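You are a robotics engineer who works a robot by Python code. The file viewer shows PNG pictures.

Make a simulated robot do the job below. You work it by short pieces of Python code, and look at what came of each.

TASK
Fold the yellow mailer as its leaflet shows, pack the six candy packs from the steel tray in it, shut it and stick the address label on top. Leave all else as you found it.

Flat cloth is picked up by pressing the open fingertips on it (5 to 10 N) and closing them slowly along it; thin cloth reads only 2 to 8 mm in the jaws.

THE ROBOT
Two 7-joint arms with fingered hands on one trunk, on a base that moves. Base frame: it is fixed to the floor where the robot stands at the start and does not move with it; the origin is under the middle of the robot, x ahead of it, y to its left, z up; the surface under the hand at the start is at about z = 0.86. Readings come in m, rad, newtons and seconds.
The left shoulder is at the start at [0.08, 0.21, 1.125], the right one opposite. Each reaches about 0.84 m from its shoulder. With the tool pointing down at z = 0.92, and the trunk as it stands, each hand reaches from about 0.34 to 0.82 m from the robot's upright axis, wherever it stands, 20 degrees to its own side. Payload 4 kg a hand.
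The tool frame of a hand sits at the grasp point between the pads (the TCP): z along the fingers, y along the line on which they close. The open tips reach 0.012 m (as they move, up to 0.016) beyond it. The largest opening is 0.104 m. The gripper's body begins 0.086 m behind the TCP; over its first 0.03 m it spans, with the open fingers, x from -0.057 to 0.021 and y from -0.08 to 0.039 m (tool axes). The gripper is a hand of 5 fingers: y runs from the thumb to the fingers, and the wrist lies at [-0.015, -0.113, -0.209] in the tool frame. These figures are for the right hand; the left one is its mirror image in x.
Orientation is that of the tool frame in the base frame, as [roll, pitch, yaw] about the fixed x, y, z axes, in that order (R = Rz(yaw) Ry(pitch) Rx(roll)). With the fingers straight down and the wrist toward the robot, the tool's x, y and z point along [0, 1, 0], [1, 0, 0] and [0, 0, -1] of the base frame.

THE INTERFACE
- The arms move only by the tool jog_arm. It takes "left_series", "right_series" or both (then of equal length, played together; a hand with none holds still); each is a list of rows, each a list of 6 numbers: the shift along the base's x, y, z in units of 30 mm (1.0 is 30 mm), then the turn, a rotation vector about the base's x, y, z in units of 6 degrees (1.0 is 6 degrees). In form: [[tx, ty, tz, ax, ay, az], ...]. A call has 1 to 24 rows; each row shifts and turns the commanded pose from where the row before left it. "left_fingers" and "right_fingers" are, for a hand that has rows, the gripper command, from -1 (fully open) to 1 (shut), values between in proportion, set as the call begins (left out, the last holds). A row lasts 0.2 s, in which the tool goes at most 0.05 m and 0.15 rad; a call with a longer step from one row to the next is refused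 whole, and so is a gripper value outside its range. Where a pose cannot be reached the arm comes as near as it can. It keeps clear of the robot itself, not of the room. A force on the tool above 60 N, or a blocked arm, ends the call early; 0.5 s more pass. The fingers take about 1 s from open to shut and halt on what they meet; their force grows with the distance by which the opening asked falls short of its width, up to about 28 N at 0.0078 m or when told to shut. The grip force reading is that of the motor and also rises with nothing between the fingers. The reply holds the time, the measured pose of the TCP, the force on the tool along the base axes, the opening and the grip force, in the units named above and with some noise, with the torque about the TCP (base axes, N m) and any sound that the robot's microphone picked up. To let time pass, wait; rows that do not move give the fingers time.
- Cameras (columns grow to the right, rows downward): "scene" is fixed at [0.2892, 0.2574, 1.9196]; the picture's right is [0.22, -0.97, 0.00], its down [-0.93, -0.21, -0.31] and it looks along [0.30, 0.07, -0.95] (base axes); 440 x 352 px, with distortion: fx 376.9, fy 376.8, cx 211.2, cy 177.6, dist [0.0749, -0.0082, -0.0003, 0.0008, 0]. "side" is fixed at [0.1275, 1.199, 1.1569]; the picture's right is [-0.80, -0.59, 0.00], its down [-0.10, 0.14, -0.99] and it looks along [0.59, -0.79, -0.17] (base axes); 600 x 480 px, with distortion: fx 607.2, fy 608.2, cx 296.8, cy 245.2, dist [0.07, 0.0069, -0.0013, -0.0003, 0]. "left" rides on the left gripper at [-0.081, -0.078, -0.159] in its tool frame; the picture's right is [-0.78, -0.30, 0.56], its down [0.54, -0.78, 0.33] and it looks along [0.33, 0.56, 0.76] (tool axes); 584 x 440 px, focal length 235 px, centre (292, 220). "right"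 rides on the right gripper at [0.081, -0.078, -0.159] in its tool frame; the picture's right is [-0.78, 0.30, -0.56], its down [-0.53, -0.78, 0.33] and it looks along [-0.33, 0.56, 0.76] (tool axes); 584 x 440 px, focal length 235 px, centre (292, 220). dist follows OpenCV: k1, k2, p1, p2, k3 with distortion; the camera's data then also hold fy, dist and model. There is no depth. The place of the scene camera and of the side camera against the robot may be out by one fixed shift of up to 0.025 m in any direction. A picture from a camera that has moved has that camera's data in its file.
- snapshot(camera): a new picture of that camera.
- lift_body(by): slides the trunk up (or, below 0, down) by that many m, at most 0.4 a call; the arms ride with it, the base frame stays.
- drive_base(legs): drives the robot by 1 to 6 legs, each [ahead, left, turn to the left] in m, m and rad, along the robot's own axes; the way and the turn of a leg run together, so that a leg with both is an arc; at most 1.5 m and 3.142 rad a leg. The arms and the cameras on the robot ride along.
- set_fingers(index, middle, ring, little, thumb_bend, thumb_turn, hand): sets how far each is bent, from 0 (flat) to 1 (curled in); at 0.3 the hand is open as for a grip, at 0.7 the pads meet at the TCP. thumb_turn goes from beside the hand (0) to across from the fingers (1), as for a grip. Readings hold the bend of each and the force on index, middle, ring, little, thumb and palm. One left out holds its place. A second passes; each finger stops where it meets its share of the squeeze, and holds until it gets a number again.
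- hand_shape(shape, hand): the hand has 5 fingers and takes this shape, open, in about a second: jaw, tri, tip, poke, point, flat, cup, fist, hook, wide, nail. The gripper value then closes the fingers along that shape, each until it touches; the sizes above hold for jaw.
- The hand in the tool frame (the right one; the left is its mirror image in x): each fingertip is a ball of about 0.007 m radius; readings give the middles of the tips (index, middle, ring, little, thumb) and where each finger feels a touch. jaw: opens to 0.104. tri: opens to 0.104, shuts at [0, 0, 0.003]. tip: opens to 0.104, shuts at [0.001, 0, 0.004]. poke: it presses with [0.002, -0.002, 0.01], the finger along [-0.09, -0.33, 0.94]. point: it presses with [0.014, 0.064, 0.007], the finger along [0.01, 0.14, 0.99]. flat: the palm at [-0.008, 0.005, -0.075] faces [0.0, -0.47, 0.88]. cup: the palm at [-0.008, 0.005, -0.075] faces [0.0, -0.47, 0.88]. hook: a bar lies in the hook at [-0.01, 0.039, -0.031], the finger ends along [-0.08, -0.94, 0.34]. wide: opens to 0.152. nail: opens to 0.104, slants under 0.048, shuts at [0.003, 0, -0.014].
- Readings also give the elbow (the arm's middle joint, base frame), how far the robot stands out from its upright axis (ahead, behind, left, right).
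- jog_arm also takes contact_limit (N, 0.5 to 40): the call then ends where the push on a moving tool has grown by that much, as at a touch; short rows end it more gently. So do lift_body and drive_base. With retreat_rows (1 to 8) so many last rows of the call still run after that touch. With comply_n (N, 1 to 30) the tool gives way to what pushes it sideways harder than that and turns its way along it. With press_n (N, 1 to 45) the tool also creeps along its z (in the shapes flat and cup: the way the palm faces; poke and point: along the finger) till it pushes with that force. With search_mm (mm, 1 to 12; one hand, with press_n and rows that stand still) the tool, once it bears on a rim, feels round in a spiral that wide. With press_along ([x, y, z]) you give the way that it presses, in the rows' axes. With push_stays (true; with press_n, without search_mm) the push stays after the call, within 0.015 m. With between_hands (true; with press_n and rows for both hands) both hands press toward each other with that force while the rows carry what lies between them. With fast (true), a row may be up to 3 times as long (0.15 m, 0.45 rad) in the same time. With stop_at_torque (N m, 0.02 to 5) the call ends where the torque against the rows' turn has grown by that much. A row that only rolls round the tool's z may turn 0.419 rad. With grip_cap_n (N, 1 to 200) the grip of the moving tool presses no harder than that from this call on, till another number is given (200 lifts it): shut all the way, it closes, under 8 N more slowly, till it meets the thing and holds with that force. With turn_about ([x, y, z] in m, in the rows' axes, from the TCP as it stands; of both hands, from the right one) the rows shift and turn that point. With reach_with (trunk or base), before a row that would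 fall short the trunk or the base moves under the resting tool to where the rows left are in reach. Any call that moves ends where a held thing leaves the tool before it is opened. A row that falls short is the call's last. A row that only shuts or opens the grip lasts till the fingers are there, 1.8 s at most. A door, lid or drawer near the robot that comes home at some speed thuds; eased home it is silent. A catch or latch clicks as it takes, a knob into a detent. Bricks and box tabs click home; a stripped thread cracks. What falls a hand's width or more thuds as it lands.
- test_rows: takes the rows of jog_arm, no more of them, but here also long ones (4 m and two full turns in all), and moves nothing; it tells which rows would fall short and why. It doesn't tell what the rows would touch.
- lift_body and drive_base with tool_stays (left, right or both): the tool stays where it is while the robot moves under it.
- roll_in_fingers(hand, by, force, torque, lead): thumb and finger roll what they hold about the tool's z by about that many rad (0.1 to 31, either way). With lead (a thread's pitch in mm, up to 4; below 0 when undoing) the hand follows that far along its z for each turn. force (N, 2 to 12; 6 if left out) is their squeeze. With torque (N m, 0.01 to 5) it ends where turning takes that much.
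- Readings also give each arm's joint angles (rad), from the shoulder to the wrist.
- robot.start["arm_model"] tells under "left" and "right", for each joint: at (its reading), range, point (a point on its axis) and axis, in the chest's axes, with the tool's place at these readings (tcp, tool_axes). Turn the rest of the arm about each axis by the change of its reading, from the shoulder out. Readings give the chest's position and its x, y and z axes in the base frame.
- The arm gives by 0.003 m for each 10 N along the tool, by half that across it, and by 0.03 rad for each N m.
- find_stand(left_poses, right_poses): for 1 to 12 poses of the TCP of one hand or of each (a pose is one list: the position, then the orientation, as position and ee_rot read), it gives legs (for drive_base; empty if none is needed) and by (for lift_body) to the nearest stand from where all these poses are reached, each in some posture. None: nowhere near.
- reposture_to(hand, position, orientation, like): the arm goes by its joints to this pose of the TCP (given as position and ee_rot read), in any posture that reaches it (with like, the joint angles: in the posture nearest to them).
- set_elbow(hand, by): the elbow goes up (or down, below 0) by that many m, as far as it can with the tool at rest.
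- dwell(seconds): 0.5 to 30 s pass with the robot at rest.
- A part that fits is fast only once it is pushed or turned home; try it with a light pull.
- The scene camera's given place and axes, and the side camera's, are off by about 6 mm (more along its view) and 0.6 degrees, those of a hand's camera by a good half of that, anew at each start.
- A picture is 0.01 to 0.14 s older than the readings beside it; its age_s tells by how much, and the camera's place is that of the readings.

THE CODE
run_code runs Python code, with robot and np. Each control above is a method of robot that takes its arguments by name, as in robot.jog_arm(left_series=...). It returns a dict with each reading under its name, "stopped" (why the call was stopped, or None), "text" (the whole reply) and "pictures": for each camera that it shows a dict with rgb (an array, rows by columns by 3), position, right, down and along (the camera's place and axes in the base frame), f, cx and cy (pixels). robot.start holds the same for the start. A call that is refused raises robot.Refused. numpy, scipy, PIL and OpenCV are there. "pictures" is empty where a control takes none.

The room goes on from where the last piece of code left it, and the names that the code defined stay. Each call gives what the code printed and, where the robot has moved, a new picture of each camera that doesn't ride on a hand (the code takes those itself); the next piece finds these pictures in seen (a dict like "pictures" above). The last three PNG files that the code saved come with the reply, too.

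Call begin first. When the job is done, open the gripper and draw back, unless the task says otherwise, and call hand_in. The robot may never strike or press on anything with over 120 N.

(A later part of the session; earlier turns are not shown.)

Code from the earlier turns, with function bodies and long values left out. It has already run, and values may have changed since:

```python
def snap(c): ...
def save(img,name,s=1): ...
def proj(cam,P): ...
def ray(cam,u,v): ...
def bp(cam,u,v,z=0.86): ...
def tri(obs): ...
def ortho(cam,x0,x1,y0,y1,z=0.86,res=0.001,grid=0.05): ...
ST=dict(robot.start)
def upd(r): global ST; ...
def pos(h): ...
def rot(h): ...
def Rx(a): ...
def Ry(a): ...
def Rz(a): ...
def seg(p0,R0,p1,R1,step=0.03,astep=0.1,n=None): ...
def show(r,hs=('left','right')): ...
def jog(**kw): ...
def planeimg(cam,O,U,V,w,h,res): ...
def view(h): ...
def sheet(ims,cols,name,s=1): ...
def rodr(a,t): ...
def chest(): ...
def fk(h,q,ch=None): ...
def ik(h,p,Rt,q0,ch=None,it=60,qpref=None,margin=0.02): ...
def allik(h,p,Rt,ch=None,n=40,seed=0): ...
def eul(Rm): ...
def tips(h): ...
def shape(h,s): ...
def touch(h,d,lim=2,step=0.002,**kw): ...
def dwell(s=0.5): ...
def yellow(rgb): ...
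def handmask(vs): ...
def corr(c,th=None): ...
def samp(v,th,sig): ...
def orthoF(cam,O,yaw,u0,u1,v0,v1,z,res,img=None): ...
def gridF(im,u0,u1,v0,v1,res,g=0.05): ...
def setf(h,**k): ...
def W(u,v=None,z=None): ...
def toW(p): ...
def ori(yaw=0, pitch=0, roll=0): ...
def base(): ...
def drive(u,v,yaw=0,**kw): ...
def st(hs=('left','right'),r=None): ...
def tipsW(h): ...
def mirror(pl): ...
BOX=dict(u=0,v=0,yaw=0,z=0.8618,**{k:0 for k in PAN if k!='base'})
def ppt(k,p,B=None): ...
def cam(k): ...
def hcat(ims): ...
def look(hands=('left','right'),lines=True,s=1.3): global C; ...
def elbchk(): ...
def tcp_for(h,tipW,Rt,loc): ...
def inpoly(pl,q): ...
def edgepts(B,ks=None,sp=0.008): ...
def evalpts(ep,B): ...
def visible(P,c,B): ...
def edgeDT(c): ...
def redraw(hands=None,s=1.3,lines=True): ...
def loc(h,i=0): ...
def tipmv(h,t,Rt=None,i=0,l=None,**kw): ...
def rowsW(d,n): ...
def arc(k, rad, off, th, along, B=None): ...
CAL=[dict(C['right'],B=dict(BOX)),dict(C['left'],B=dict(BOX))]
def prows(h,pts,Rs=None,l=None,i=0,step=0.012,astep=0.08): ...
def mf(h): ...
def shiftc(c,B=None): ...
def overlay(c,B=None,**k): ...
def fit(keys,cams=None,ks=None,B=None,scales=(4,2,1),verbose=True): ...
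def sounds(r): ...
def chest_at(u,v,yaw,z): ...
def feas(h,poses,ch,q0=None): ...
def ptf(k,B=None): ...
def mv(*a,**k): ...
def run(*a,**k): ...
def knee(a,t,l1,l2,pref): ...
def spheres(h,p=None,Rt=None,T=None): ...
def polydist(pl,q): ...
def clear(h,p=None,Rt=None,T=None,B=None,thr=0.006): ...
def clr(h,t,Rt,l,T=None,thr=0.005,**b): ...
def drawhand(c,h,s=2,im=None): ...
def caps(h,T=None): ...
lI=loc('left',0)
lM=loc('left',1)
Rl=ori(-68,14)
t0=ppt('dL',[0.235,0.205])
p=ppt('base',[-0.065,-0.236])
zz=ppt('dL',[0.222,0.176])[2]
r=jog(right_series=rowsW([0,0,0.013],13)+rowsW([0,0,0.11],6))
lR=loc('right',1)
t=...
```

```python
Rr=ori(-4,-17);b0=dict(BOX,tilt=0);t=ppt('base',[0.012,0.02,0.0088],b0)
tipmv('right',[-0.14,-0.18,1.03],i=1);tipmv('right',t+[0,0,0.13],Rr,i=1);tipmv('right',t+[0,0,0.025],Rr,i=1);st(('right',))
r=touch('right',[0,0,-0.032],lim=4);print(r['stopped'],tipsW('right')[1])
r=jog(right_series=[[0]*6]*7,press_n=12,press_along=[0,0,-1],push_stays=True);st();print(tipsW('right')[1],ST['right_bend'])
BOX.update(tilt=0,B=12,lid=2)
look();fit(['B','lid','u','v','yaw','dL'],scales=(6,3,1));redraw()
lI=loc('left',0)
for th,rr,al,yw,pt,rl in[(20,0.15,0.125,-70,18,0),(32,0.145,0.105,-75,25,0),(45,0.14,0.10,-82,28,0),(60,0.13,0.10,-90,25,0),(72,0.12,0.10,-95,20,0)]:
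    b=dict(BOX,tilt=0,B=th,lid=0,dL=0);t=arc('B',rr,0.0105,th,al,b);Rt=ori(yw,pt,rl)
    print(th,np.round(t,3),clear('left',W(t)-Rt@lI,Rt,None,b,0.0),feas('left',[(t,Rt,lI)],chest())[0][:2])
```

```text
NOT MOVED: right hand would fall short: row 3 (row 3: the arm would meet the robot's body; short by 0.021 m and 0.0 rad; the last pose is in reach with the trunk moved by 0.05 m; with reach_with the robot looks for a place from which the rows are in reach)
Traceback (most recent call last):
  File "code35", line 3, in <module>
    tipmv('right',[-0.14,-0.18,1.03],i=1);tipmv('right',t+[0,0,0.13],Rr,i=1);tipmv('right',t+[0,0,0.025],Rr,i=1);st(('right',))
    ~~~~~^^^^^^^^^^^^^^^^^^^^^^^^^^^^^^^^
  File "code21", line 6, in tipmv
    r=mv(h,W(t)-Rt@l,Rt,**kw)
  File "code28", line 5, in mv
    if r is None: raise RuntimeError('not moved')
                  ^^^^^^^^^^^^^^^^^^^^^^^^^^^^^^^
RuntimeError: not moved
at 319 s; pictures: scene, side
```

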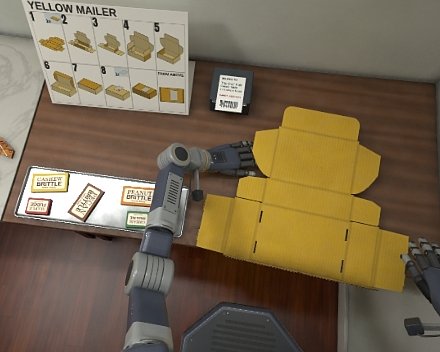

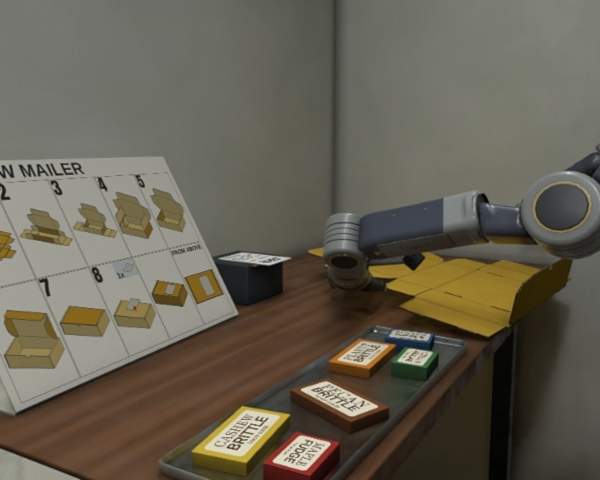

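```python
print(tipsW('right')[1],t)
t=ppt('base',[0.012,0.02,0.0088],b0)
tipmv('right',[-0.03,-0.12,0.98],ori(0,-5),i=1);tipmv('right',t+[0.03,0,0.08],Rr,i=1);tipmv('right',t+[0,0,0.025],Rr,i=1);st(('right',))
r=touch('right',[0,0,-0.032],lim=4);print(r['stopped'],tipsW('right')[1])
r=jog(right_series=[[0]*6]*7,press_n=12,press_along=[0,0,-1],push_stays=True);st();print(tipsW('right')[1],ST['right_bend'])
BOX.update(tilt=0,B=12,lid=2)
look();fit(['B','lid','u','v','yaw','dL'],scales=(6,3,1));redraw()
lI=loc('left',0)
for th,rr,al,yw,pt,rl in[(20,0.15,0.125,-70,18,0),(32,0.145,0.105,-75,25,0),(45,0.14,0.10,-82,28,0),(60,0.13,0.10,-90,25,0),(72,0.12,0.10,-95,20,0)]:
    b=dict(BOX,tilt=0,B=th,lid=0,dL=0);t=arc('B',rr,0.0105,th,al,b);Rt=ori(yw,pt,rl)
    print(th,np.round(t,3),clear('left',W(t)-Rt@lI,Rt,None,b,0.0),feas('left',[(t,Rt,lI)],chest())[0][:2])
```

```text
[-0.07376779 -0.22100885  1.00757404] [-0.07980081  0.04387528  0.8706    ]
  right tcpW [-0.1843  0.0625  0.9084] F [-0.2  0.6 -0.2] ff [0.1, 0.1, 0.0, 0.0, 0.0, 0.0] w 0.0 elbW [-0.39 -0.15  0.98] q [ 0.39  0.24 -1.16  1.99 -0.04 -1.85  0.84]
stopped in row 16 (right hand): the force on the tool changed by as much as was asked; the commanded pose now lies on the row's line, as far along as the tool got [-0.07612675  0.04287973  0.87437173]
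  left tcpW [0.0975 0.2293 0.8279] F [-0.4  0.  -2.5] ff [2.4, 0.0, 0.0, 0.0, 0.1, 0.0] w 0.096 elbW [-0.25  0.38  1.06] q [ 0.29  0.83 -0.5   0.54  1.31 -1.14 -1.54]
  right tcpW [-0.1845  0.0625  0.8772] F [-1.4 -0.9  6.8] ff [0.1, 7.7, 0.0, 0.0, 0.0, 0.1] w 0.0 elbW [-0.44 -0.13  0.98] q [ 0.48  0.08 -1.19  1.94 -0.19 -1.69  0.74]
[-0.07661548  0.04378106  0.86934581] [0.02, 0.0, 0.0, 0.0, 0.7, 0.0]
{'B': 13.4, 'lid': -2.8, 'u': -0.0949, 'v': 0.0197, 'yaw': -6.7, 'dL': 10.1} med px 0.86
20 [0.142 0.118 0.903] [(-9, 'dL', 'indexM'), (-9, 'dL', 'middleM'), (-8, 'dL', 'indexD'), (-7, 'dL', 'middleP'), (-6, 'dL', 'ringM'), (-3, 'dL', 'ringP'), (0, 'dL', 'middleD')] (np.float64(0.0), [0.2, 1.0, -0.4, 0.3, 1.4, -1.1, -1.7])
32 [0.123 0.1   0.93 ] [(-12, 'dL', 'middleP'), (-11, 'dL', 'indexM'), (-9, 'dL', 'indexD'), (-9, 'dL', 'middleM'), (-6, 'dL', 'ringP'), (-2, 'dL', 'indexP'), (-2, 'lid', 'indexD')] (np.float64(0.0), [0.1, 1.0, -0.4, 0.2, 1.5, -1.2, -1.8])
45 [0.101 0.097 0.953] [(-12, 'dL', 'middleP'), (-11, 'dL', 'indexM'), (-7, 'dL', 'indexD'), (-6, 'dL', 'indexP'), (-3, 'lid', 'indexD'), (-1, 'dL', 'middleM')] (np.float64(0.1), [0.1, 1.1, -0.4, 0.1, 1.6, -1.4, -1.9])
60 [0.069 0.101 0.969] [(-11, 'dL', 'indexM'), (-11, 'dL', 'indexP'), (-5, 'dL', 'indexD'), (-3, 'dL', 'middleP'), (-2, 'lid', 'indexD')] (np.float64(0.0), [0.2, 1.1, -0.4, 0.3, 1.5, -1.5, -1.8])
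72 [0.042 0.104 0.973] [(-12, 'dL', 'indexP'), (-7, 'dL', 'indexM'), (-2, 'dL', 'indexD'), (0, 'lid', 'indexD')] (np.float64(0.1), [0.2, 1.0, -0.5, 0.5, 1.4, -1.6, -1.7])
at 329 s; pictures: scene, side, a.png, b.png
```

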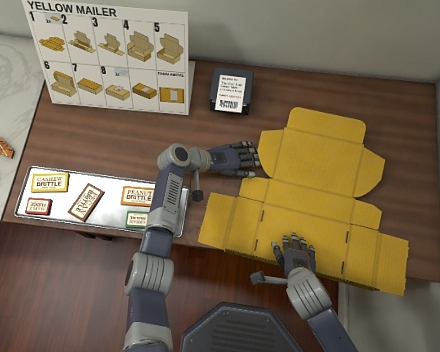

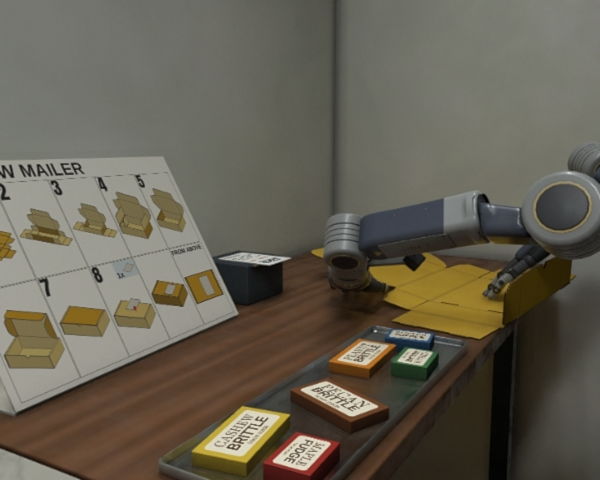

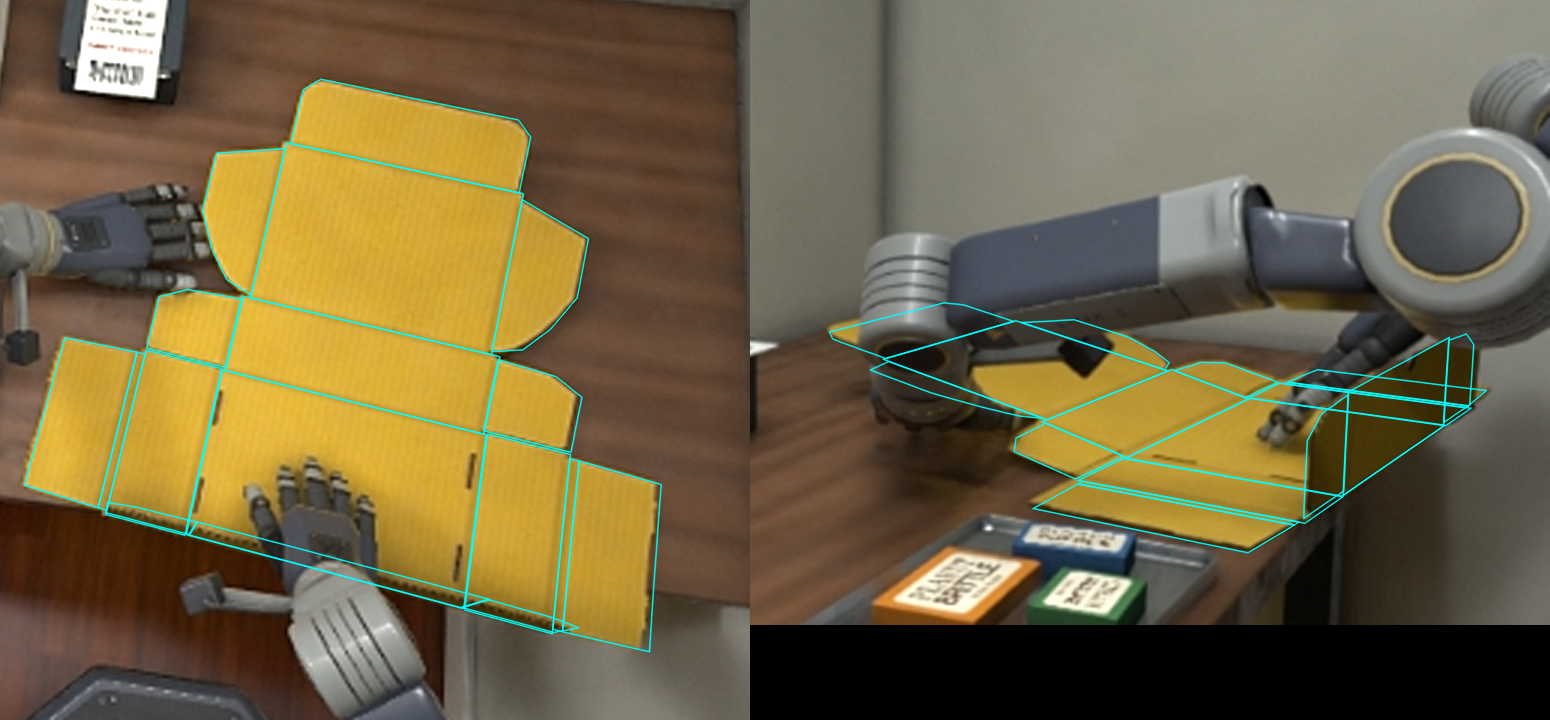

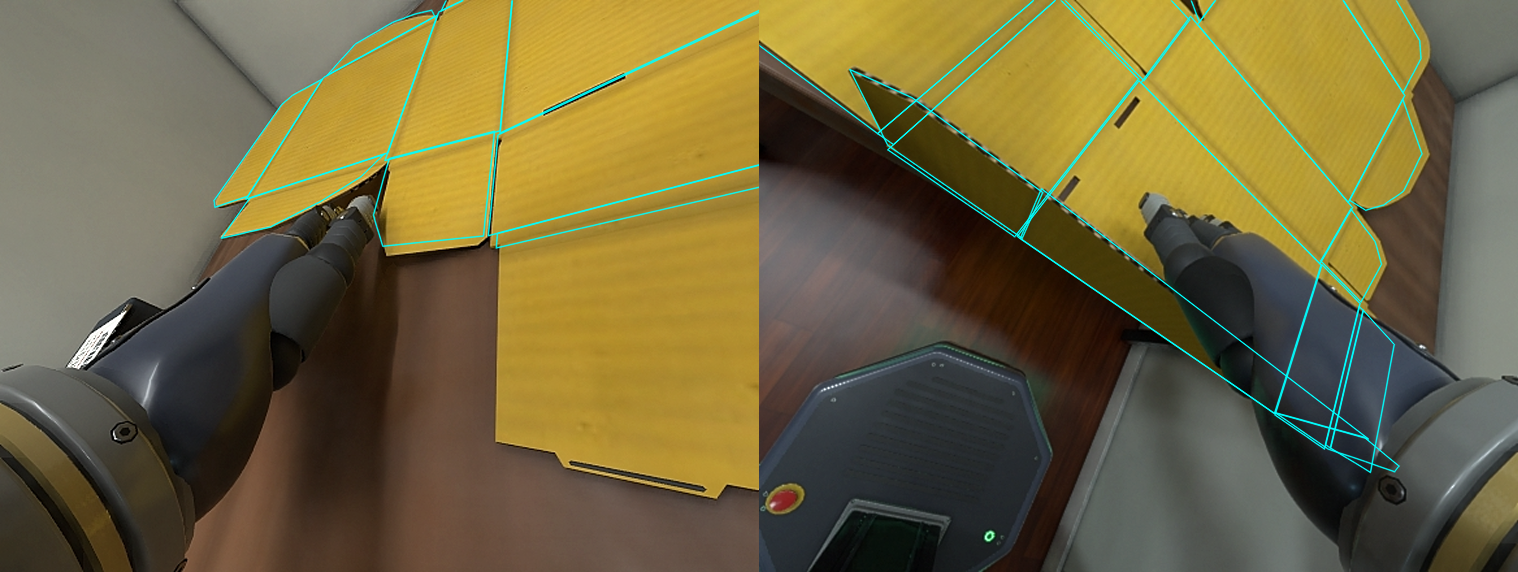

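```python
r=jog(right_series=[[0]*6]*8,press_n=15,press_along=[0,0,-1],push_stays=True);st(('right',))
lI=loc('left',0);ti=tipsW('left')[0];print(ti)
run('left',prows('left',[ti+[-0.003,0,0.025]],ori(-70,20),lI,step=0.005));print(mf('left'),ST['left_finger forces'])
setf('left',thumb_bend=0.3,thumb_turn=0);dwell(1);print(ST['left_fingertips'][4],mf('left'))
BOX.update(B=22,dL=12);C={k:cam(k) for k in('scene','side','left','right')};fit(['B','lid','u','v','yaw','dL'],scales=(6,3,1));redraw()
plan=[(30,0.135,0.12,-73,22,0),(42,0.12,0.105,-80,22,0),(55,0.11,0.10,-88,20,0),(68,0.11,0.10,-95,15,0),(80,0.11,0.10,-100,10,0),(92,0.08,0.10,-106,5,0),(105,0.06,0.10,-108,0,0),(124,0.06,0.10,-106,0,0)]
for th,rr,al,yw,pt,rl in plan:
    b=dict(BOX,tilt=0,B=th,lid=0,dL=0);t=arc('B',rr,0.0105,th,al,b);Rt=ori(yw,pt,rl)
    print(th,np.round(t,3),clear('left',W(t)-Rt@lI,Rt,None,b,0.004),feas('left',[(t,Rt,lI)],chest())[0][:2])
```

```text
right tcpW [-0.1836  0.0627  0.873 ] F [-3.  -2.  14.8] ff [0.0, 14.3, 0.1, 0.0, 0.0, 0.0] w 0.0 elbW [-0.45 -0.12  0.98] q [ 0.5   0.04 -1.19  1.93 -0.24 -1.65  0.71]
[0.11924897 0.14312794 0.87585533]
[ 0.4   0.65 -2.9 ] [2.3, 0.0, 0.0, 0.0, 0.1, 0.0]
[-0.1078, -0.0292, -0.0799] [ 0.16  1.21 -2.36]
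{'B': 18.5, 'lid': -1.0, 'u': -0.0955, 'v': 0.0192, 'yaw': -6.6, 'dL': 18.5} med px 0.84
30 [0.118 0.115 0.92 ] [(-12, 'dL', 'middleP'), (-10, 'dL', 'indexM'), (-10, 'dL', 'middleM'), (-9, 'dL', 'indexD'), (-2, 'dL', 'ringP'), (-1, 'dL', 'indexP'), (0, 'dL', 'ringM'), (3, 'dL', 'middleD')] (np.float64(0.1), [0.2, 0.9, -0.4, 0.4, 1.4, -1.2, -1.7])
42 [0.091 0.103 0.934] [(-11, 'dL', 'middleP'), (-10, 'dL', 'indexM'), (-7, 'dL', 'indexD'), (-5, 'dL', 'middleM'), (-3, 'dL', 'indexP'), (-1, 'dL', 'ringP'), (0, 'lid', 'indexD')] (np.float64(0.0), [0.2, 0.9, -0.5, 0.4, 1.4, -1.3, -1.7])
55 [0.066 0.101 0.946] [(-11, 'dL', 'indexM'), (-9, 'dL', 'middleP'), (-8, 'dL', 'indexP'), (-5, 'dL', 'indexD'), (0, 'lid', 'indexD'), (3, 'dL', 'middleM'), (3, 'lid', 'indexM')] (np.float64(0.0), [0.2, 1.0, -0.5, 0.4, 1.4, -1.4, -1.7])
68 [0.045 0.104 0.96 ] [(-12, 'dL', 'indexP'), (-8, 'dL', 'indexM'), (-1, 'dL', 'indexD'), (1, 'lid', 'indexD'), (2, 'dL', 'middleP'), (3, 'dL', 'palm'), (4, 'lid', 'indexM')] (np.float64(0.0), [0.2, 1.0, -0.5, 0.5, 1.4, -1.5, -1.7])
80 [0.024 0.106 0.968] [(-4, 'dL', 'indexP'), (-1, 'dL', 'indexM'), (0, 'dL', 'palm'), (2, 'dL', 'indexD'), (3, 'lid', 'indexD')] (np.float64(0.0), [0.2, 1.0, -0.6, 0.6, 1.3, -1.6, -1.6])
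92 [0.002 0.109 0.942] [(4, 'lid', 'indexD')] (np.float64(0.0), [0.2, 1.0, -0.6, 0.6, 1.3, -1.6, -1.7])
105 [-0.011  0.11   0.922] [(3, 'B', 'indexD')] (np.float64(0.0), [0.2, 1.0, -0.7, 0.7, 1.2, -1.6, -1.7])
124 [-0.03   0.112  0.917] [(3, 'B', 'indexD')] (np.float64(0.0), [0.3, 0.9, -0.7, 0.9, 1.2, -1.6, -1.6])
at 336 s; pictures: scene, side, a.png, b.png
```

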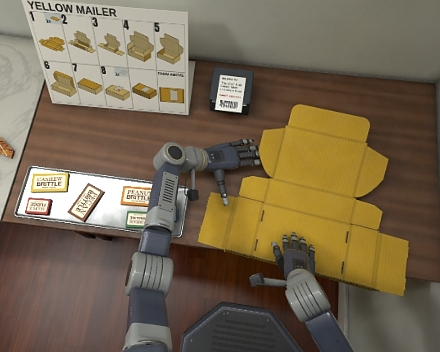

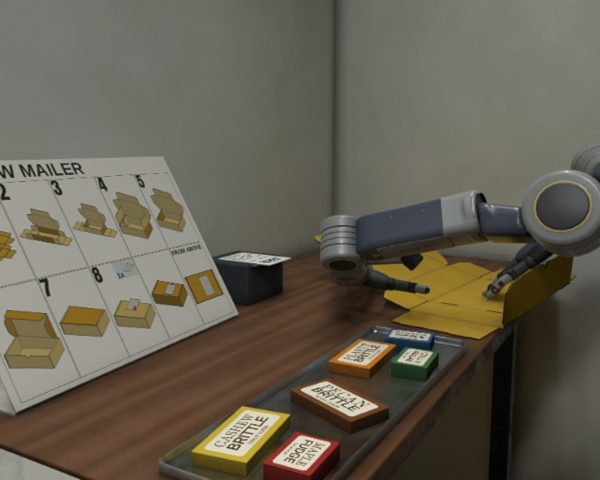

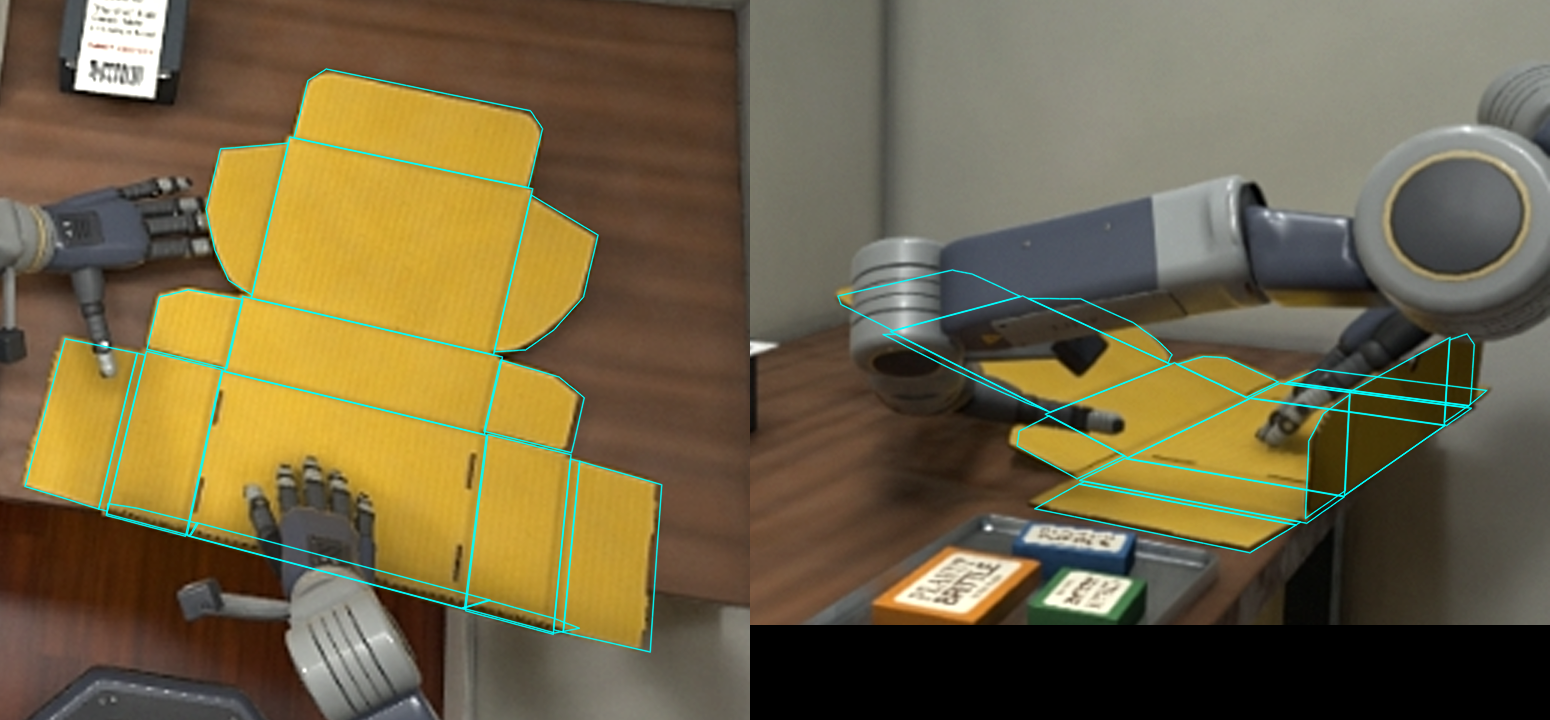

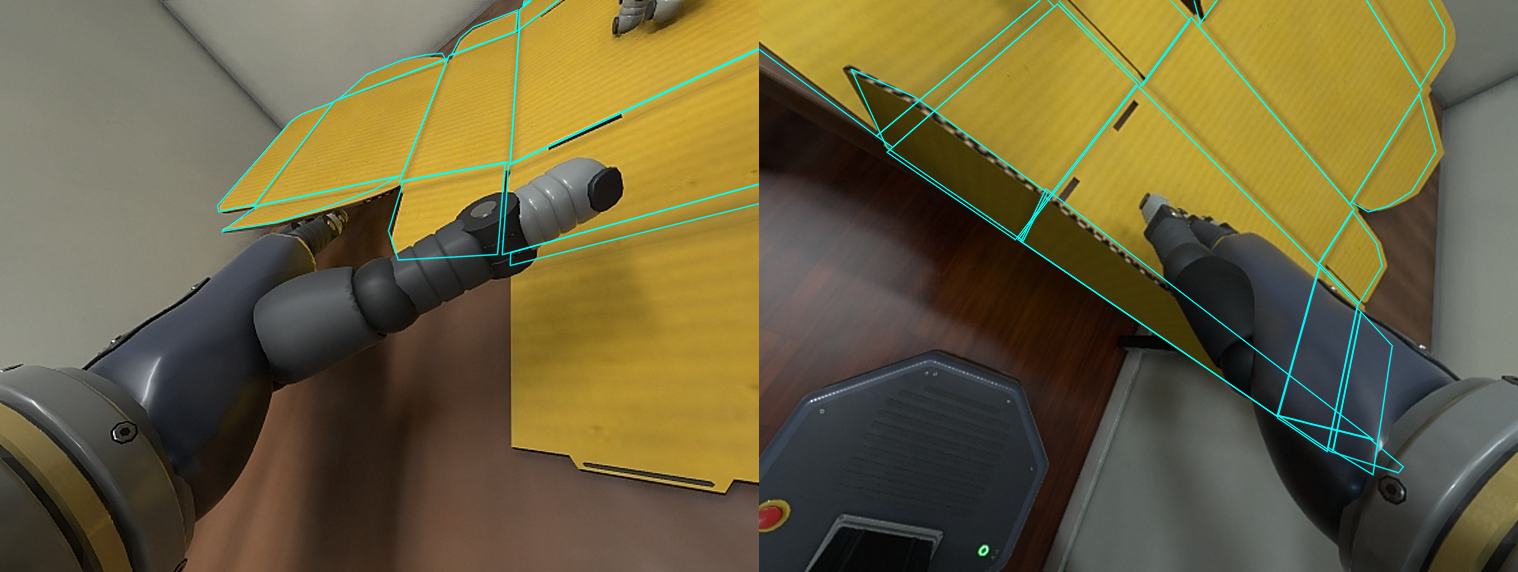

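```python
def grab(ks=('scene','side','left','right')):
    global C
    C={k:cam(k) for k in ks}
for th,rr,al,yw,pt,rl in plan[:5]:
    b=dict(BOX,B=th);t=arc('B',rr,0.0105,th,al,b)
    run('left',prows('left',[t],ori(yw,pt,rl),lI,step=0.005,astep=0.04))
    print(th,mf('left'),ST['left_finger forces'],'R',ST['right_ft_force'])
    BOX['B']=th-5;grab();fit(['B','lid','u','v','yaw','dL'],scales=(8,4,2,1))
redraw()
```

```text
30 [ 0.22  2.94 -3.35] [4.2, 0.0, 0.0, 0.1, 0.1, 0.1] R [0.7, -1.5, 15.3]
{'B': 26.4, 'lid': 3.2, 'u': -0.0947, 'v': 0.0157, 'yaw': -8.4, 'dL': 23.6} med px 0.9
42 [ 3.08  3.24 -1.32] [4.3, 0.0, 0.0, 0.0, 0.0, 0.0] R [-0.9, -4.6, 16.0]
{'B': 42.5, 'lid': 5.2, 'u': -0.0957, 'v': 0.0167, 'yaw': -9.6, 'dL': 25.7} med px 0.88
55 [ 2.99  2.11 -1.54] [3.3, 0.0, 0.0, 0.0, 0.0, 0.1] R [0.8, -3.8, 14.1]
{'B': 58.4, 'lid': 3.4, 'u': -0.0953, 'v': 0.0165, 'yaw': -9.5, 'dL': 18.9} med px 0.89
68 [ 2.2  -0.54 -1.66] [2.2, 0.1, 0.0, 0.0, 0.1, 0.0] R [-0.4, -2.7, 14.8]
{'B': 68.8, 'lid': 4.0, 'u': -0.095, 'v': 0.0166, 'yaw': -9.7, 'dL': 14.5} med px 0.96
80 [ 1.85 -0.25 -1.62] [1.9, 0.0, 0.0, 0.0, 0.1, 0.0] R [-0.1, -2.6, 15.5]
{'B': 78.9, 'lid': 5.1, 'u': -0.0956, 'v': 0.0173, 'yaw': -9.5, 'dL': 15.0} med px 1.0
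at 347 s; pictures: scene, side, a.png, b.png
```

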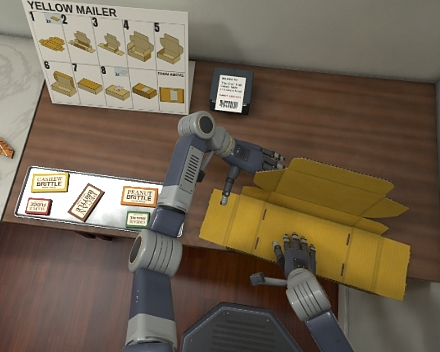

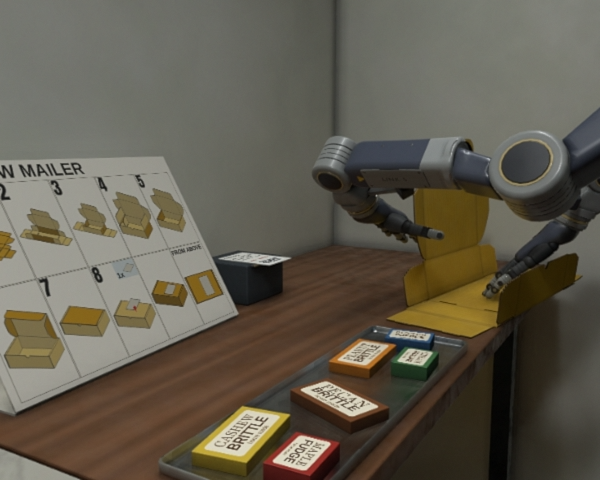

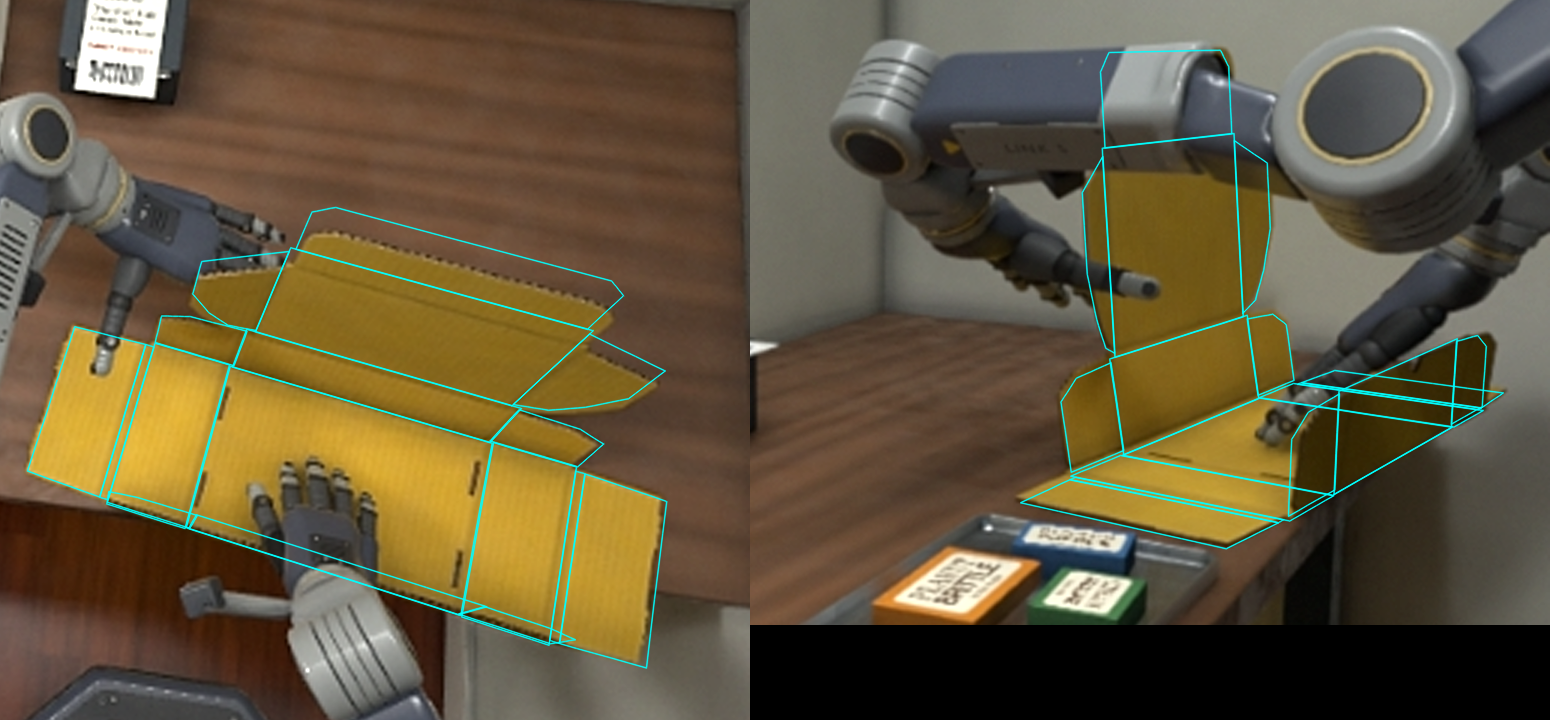

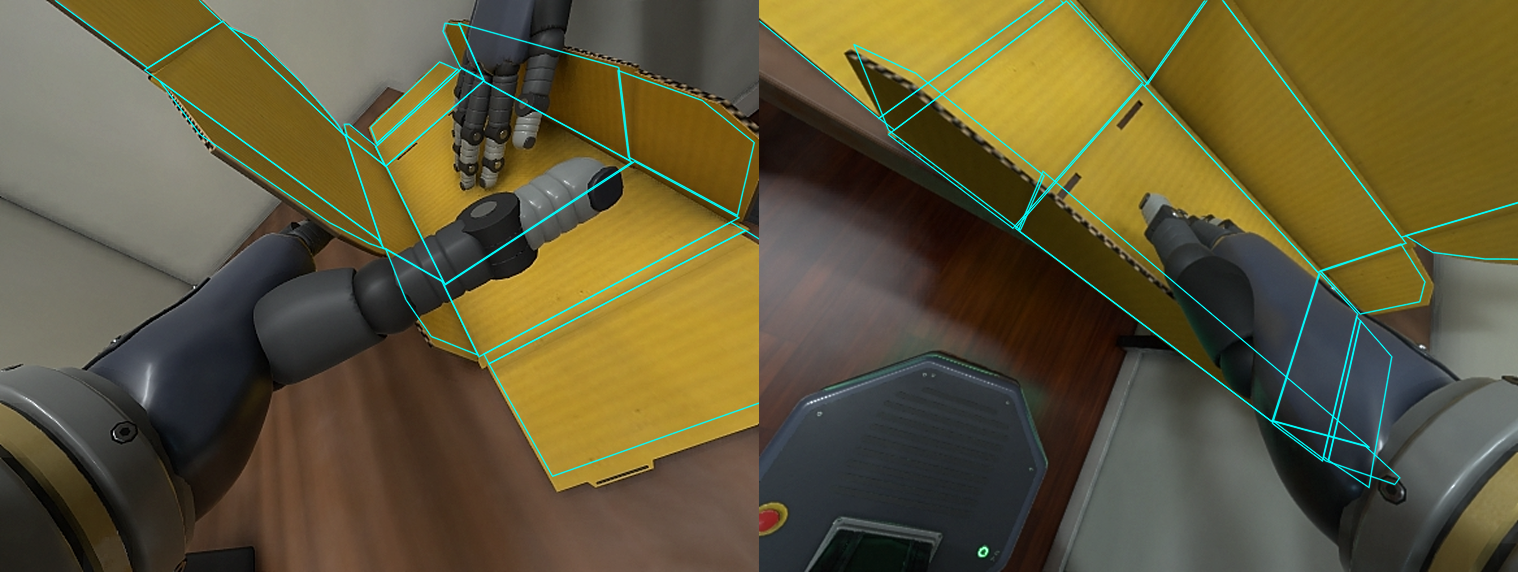

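```python
CAL.append(dict(C,B=dict(BOX)))
for th,rr,al,yw,pt,rl in [(90,0.08,0.095,-108,4,0),(100,0.06,0.09,-110,0,0),(112,0.06,0.09,-110,0,0),(121,0.06,0.09,-108,0,0)]:
    b=dict(BOX,B=th);t=arc('B',rr,0.0105,th,al,b);Rt=ori(yw,pt,rl)
    print(clear('left',W(t)-Rt@lI,Rt,None,b,0.004),clear('right',B=dict(b,lid=3)))
    run('left',prows('left',[t],Rt,lI,step=0.005,astep=0.04))
    print(th,mf('left'),ST['left_finger forces'],'R',ST['right_ft_force'])
    BOX['B']=th-2;BOX['lid']=2;grab();fit(['B','lid','u','v','yaw','dL','F'],cams=[C[k] for k in('side','left','right')],scales=(8,4,2,1))
redraw()
```

```text
[] [(-3, 'base', 'middleD'), (0, 'base', 'indexD'), (1, 'F', 'thumbP'), (1, 'table', 'middleD'), (3, 'base', 'ringD'), (4, 'table', 'indexD')]
90 [ 2.47 -0.52  1.97] [2.6, 0.0, 0.1, 0.1, 0.0, 0.0] R [-0.9, -3.0, 14.3]
{'B': 86.8, 'lid': 10.2, 'u': -0.0948, 'v': 0.0173, 'yaw': -9.7, 'dL': 11.1, 'F': 86.8} med px 1.01
[] [(-2, 'base', 'middleD'), (1, 'base', 'indexD'), (1, 'table', 'middleD'), (3, 'base', 'ringD'), (4, 'F', 'thumbP'), (5, 'table', 'indexD')]
100 [2.76 3.6  6.58] [8.5, 0.1, 0.0, 0.0, 0.1, 0.0] R [-0.2, -3.5, 14.9]
{'B': 98.5, 'lid': 3.0, 'u': -0.094, 'v': 0.0129, 'yaw': -9.8, 'dL': 18.3, 'F': 85.6} med px 1.25
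[] [(-3, 'base', 'middleD'), (0, 'base', 'indexD'), (1, 'table', 'middleD'), (3, 'base', 'ringD'), (4, 'F', 'thumbP'), (4, 'table', 'indexD')]
112 [1.   3.48 7.2 ] [7.9, 0.0, 0.0, 0.0, 0.1, 0.0] R [-1.0, -4.2, 14.8]
{'B': 109.8, 'lid': 3.4, 'u': -0.0935, 'v': 0.0167, 'yaw': -9.4, 'dL': 18.1, 'F': 86.1} med px 1.63
[] [(-2, 'base', 'middleD'), (0, 'base', 'indexD'), (1, 'table', 'middleD'), (3, 'F', 'thumbP'), (3, 'base', 'ringD'), (3, 'table', 'indexD')]
121 [ 2.23 -1.5   2.81] [3.2, 0.1, 0.0, 0.0, 0.0, 0.0] R [-0.6, -2.5, 14.3]
{'B': 117.4, 'lid': 3.3, 'u': -0.0954, 'v': 0.0158, 'yaw': -9.3, 'dL': 19.2, 'F': 87.3} med px 1.48
at 353 s; pictures: scene, side, a.png, b.png
```

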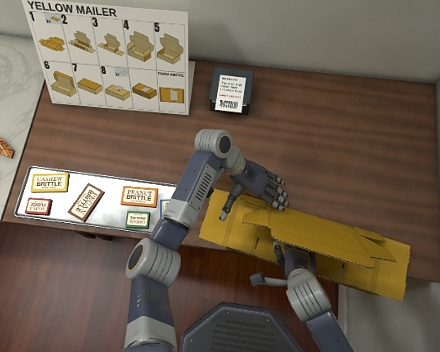

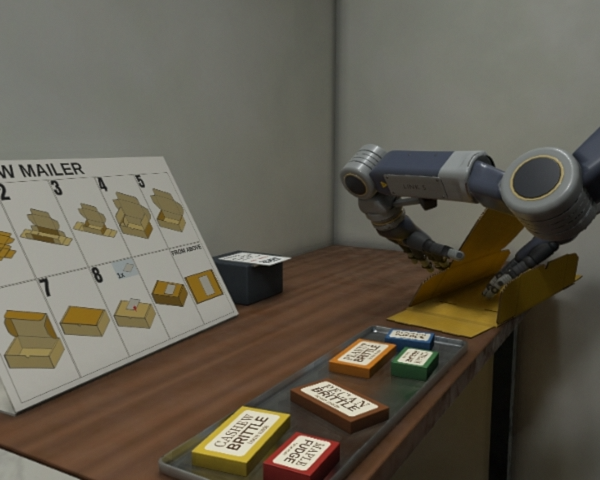

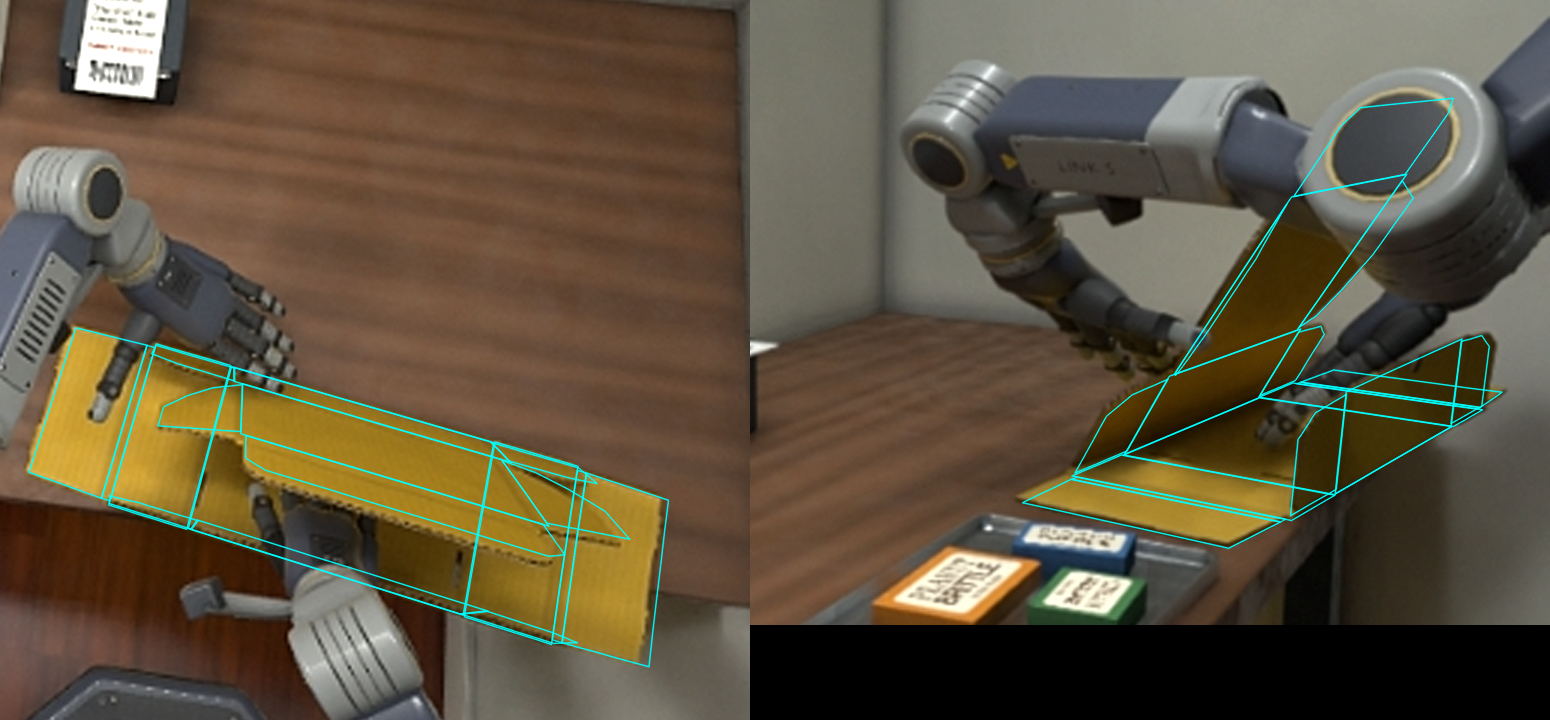

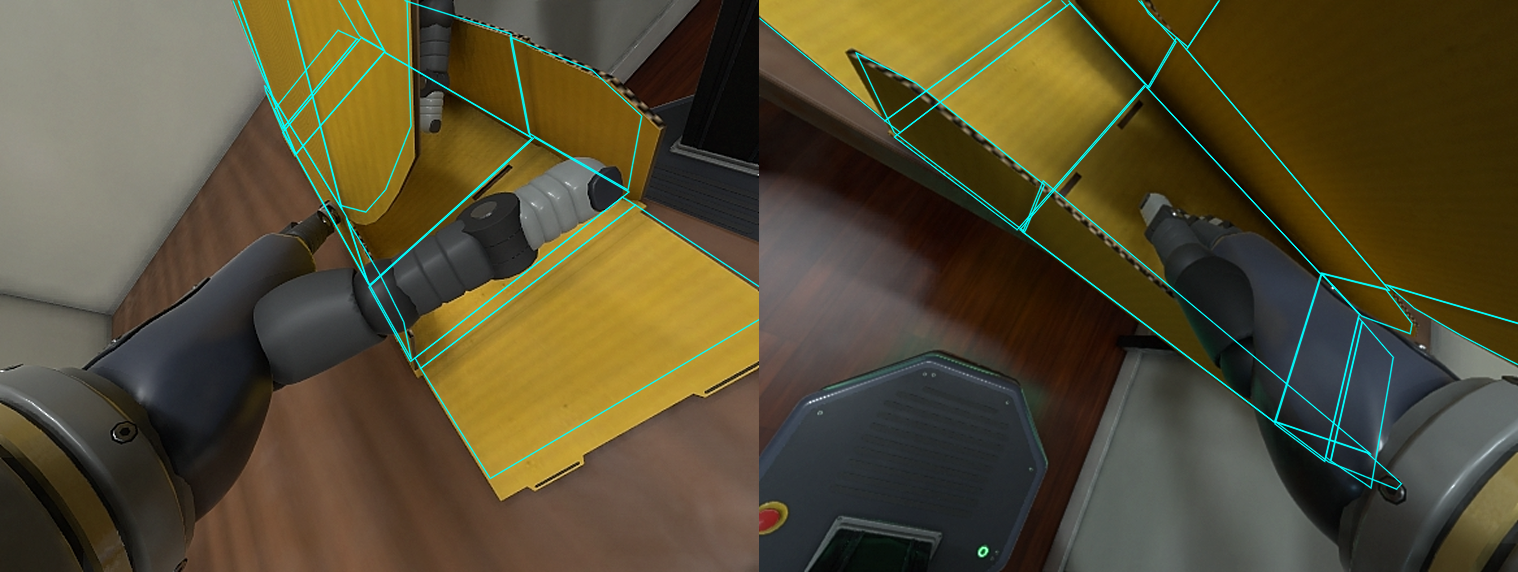

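```python
CAL.append(dict(C,B=dict(BOX)))
t=arc('B',0.064,0.0105,127,0.09)
run('left',prows('left',[t],ori(-108,2),lI,step=0.005,astep=0.04));print(mf('left'),ST['left_finger forces'],'R',ST['right_ft_force'])
BOX['B']=123;grab();fit(['B','lid','dL'],cams=[C[k] for k in('side','left','right')],scales=(6,3,1))
run('left',prows('left',[arc('B',0.075,0.0105,th,0.095) for th in(115,100,85,72)],ori(-105,5),lI,step=0.008,astep=0.04));print(mf('left'))
ti=tipsW('left')[0]
run('left',prows('left',[ti+[0.02,0.05,0.01],ti+[0.0,0.14,0.04]],[ori(-100,5),ori(-80,0)],lI,step=0.015))
BOX.update(B=88,lid=0,dL=5);grab();fit(['B','lid','u','v','yaw','dL','F','eBL'],cams=[C[k] for k in('side','left','right')],scales=(8,4,2,1));redraw()
```

```text
[ 3.14 -1.7   0.41] [3.0, 0.0, 0.0, 0.1, 0.0, 0.0] R [1.0, -2.0, 15.2]
{'B': 122.9, 'lid': 5.1, 'dL': 17.8} med px 1.78
[ 0.54 -0.13 -0.2 ]
{'B': 85.2, 'lid': 6.4, 'u': -0.0966, 'v': 0.0086, 'yaw': -9.4, 'dL': 14.2, 'F': 85.2, 'eBL': -1.6} med px 1.0
at 362 s; pictures: scene, side, a.png, b.png
```

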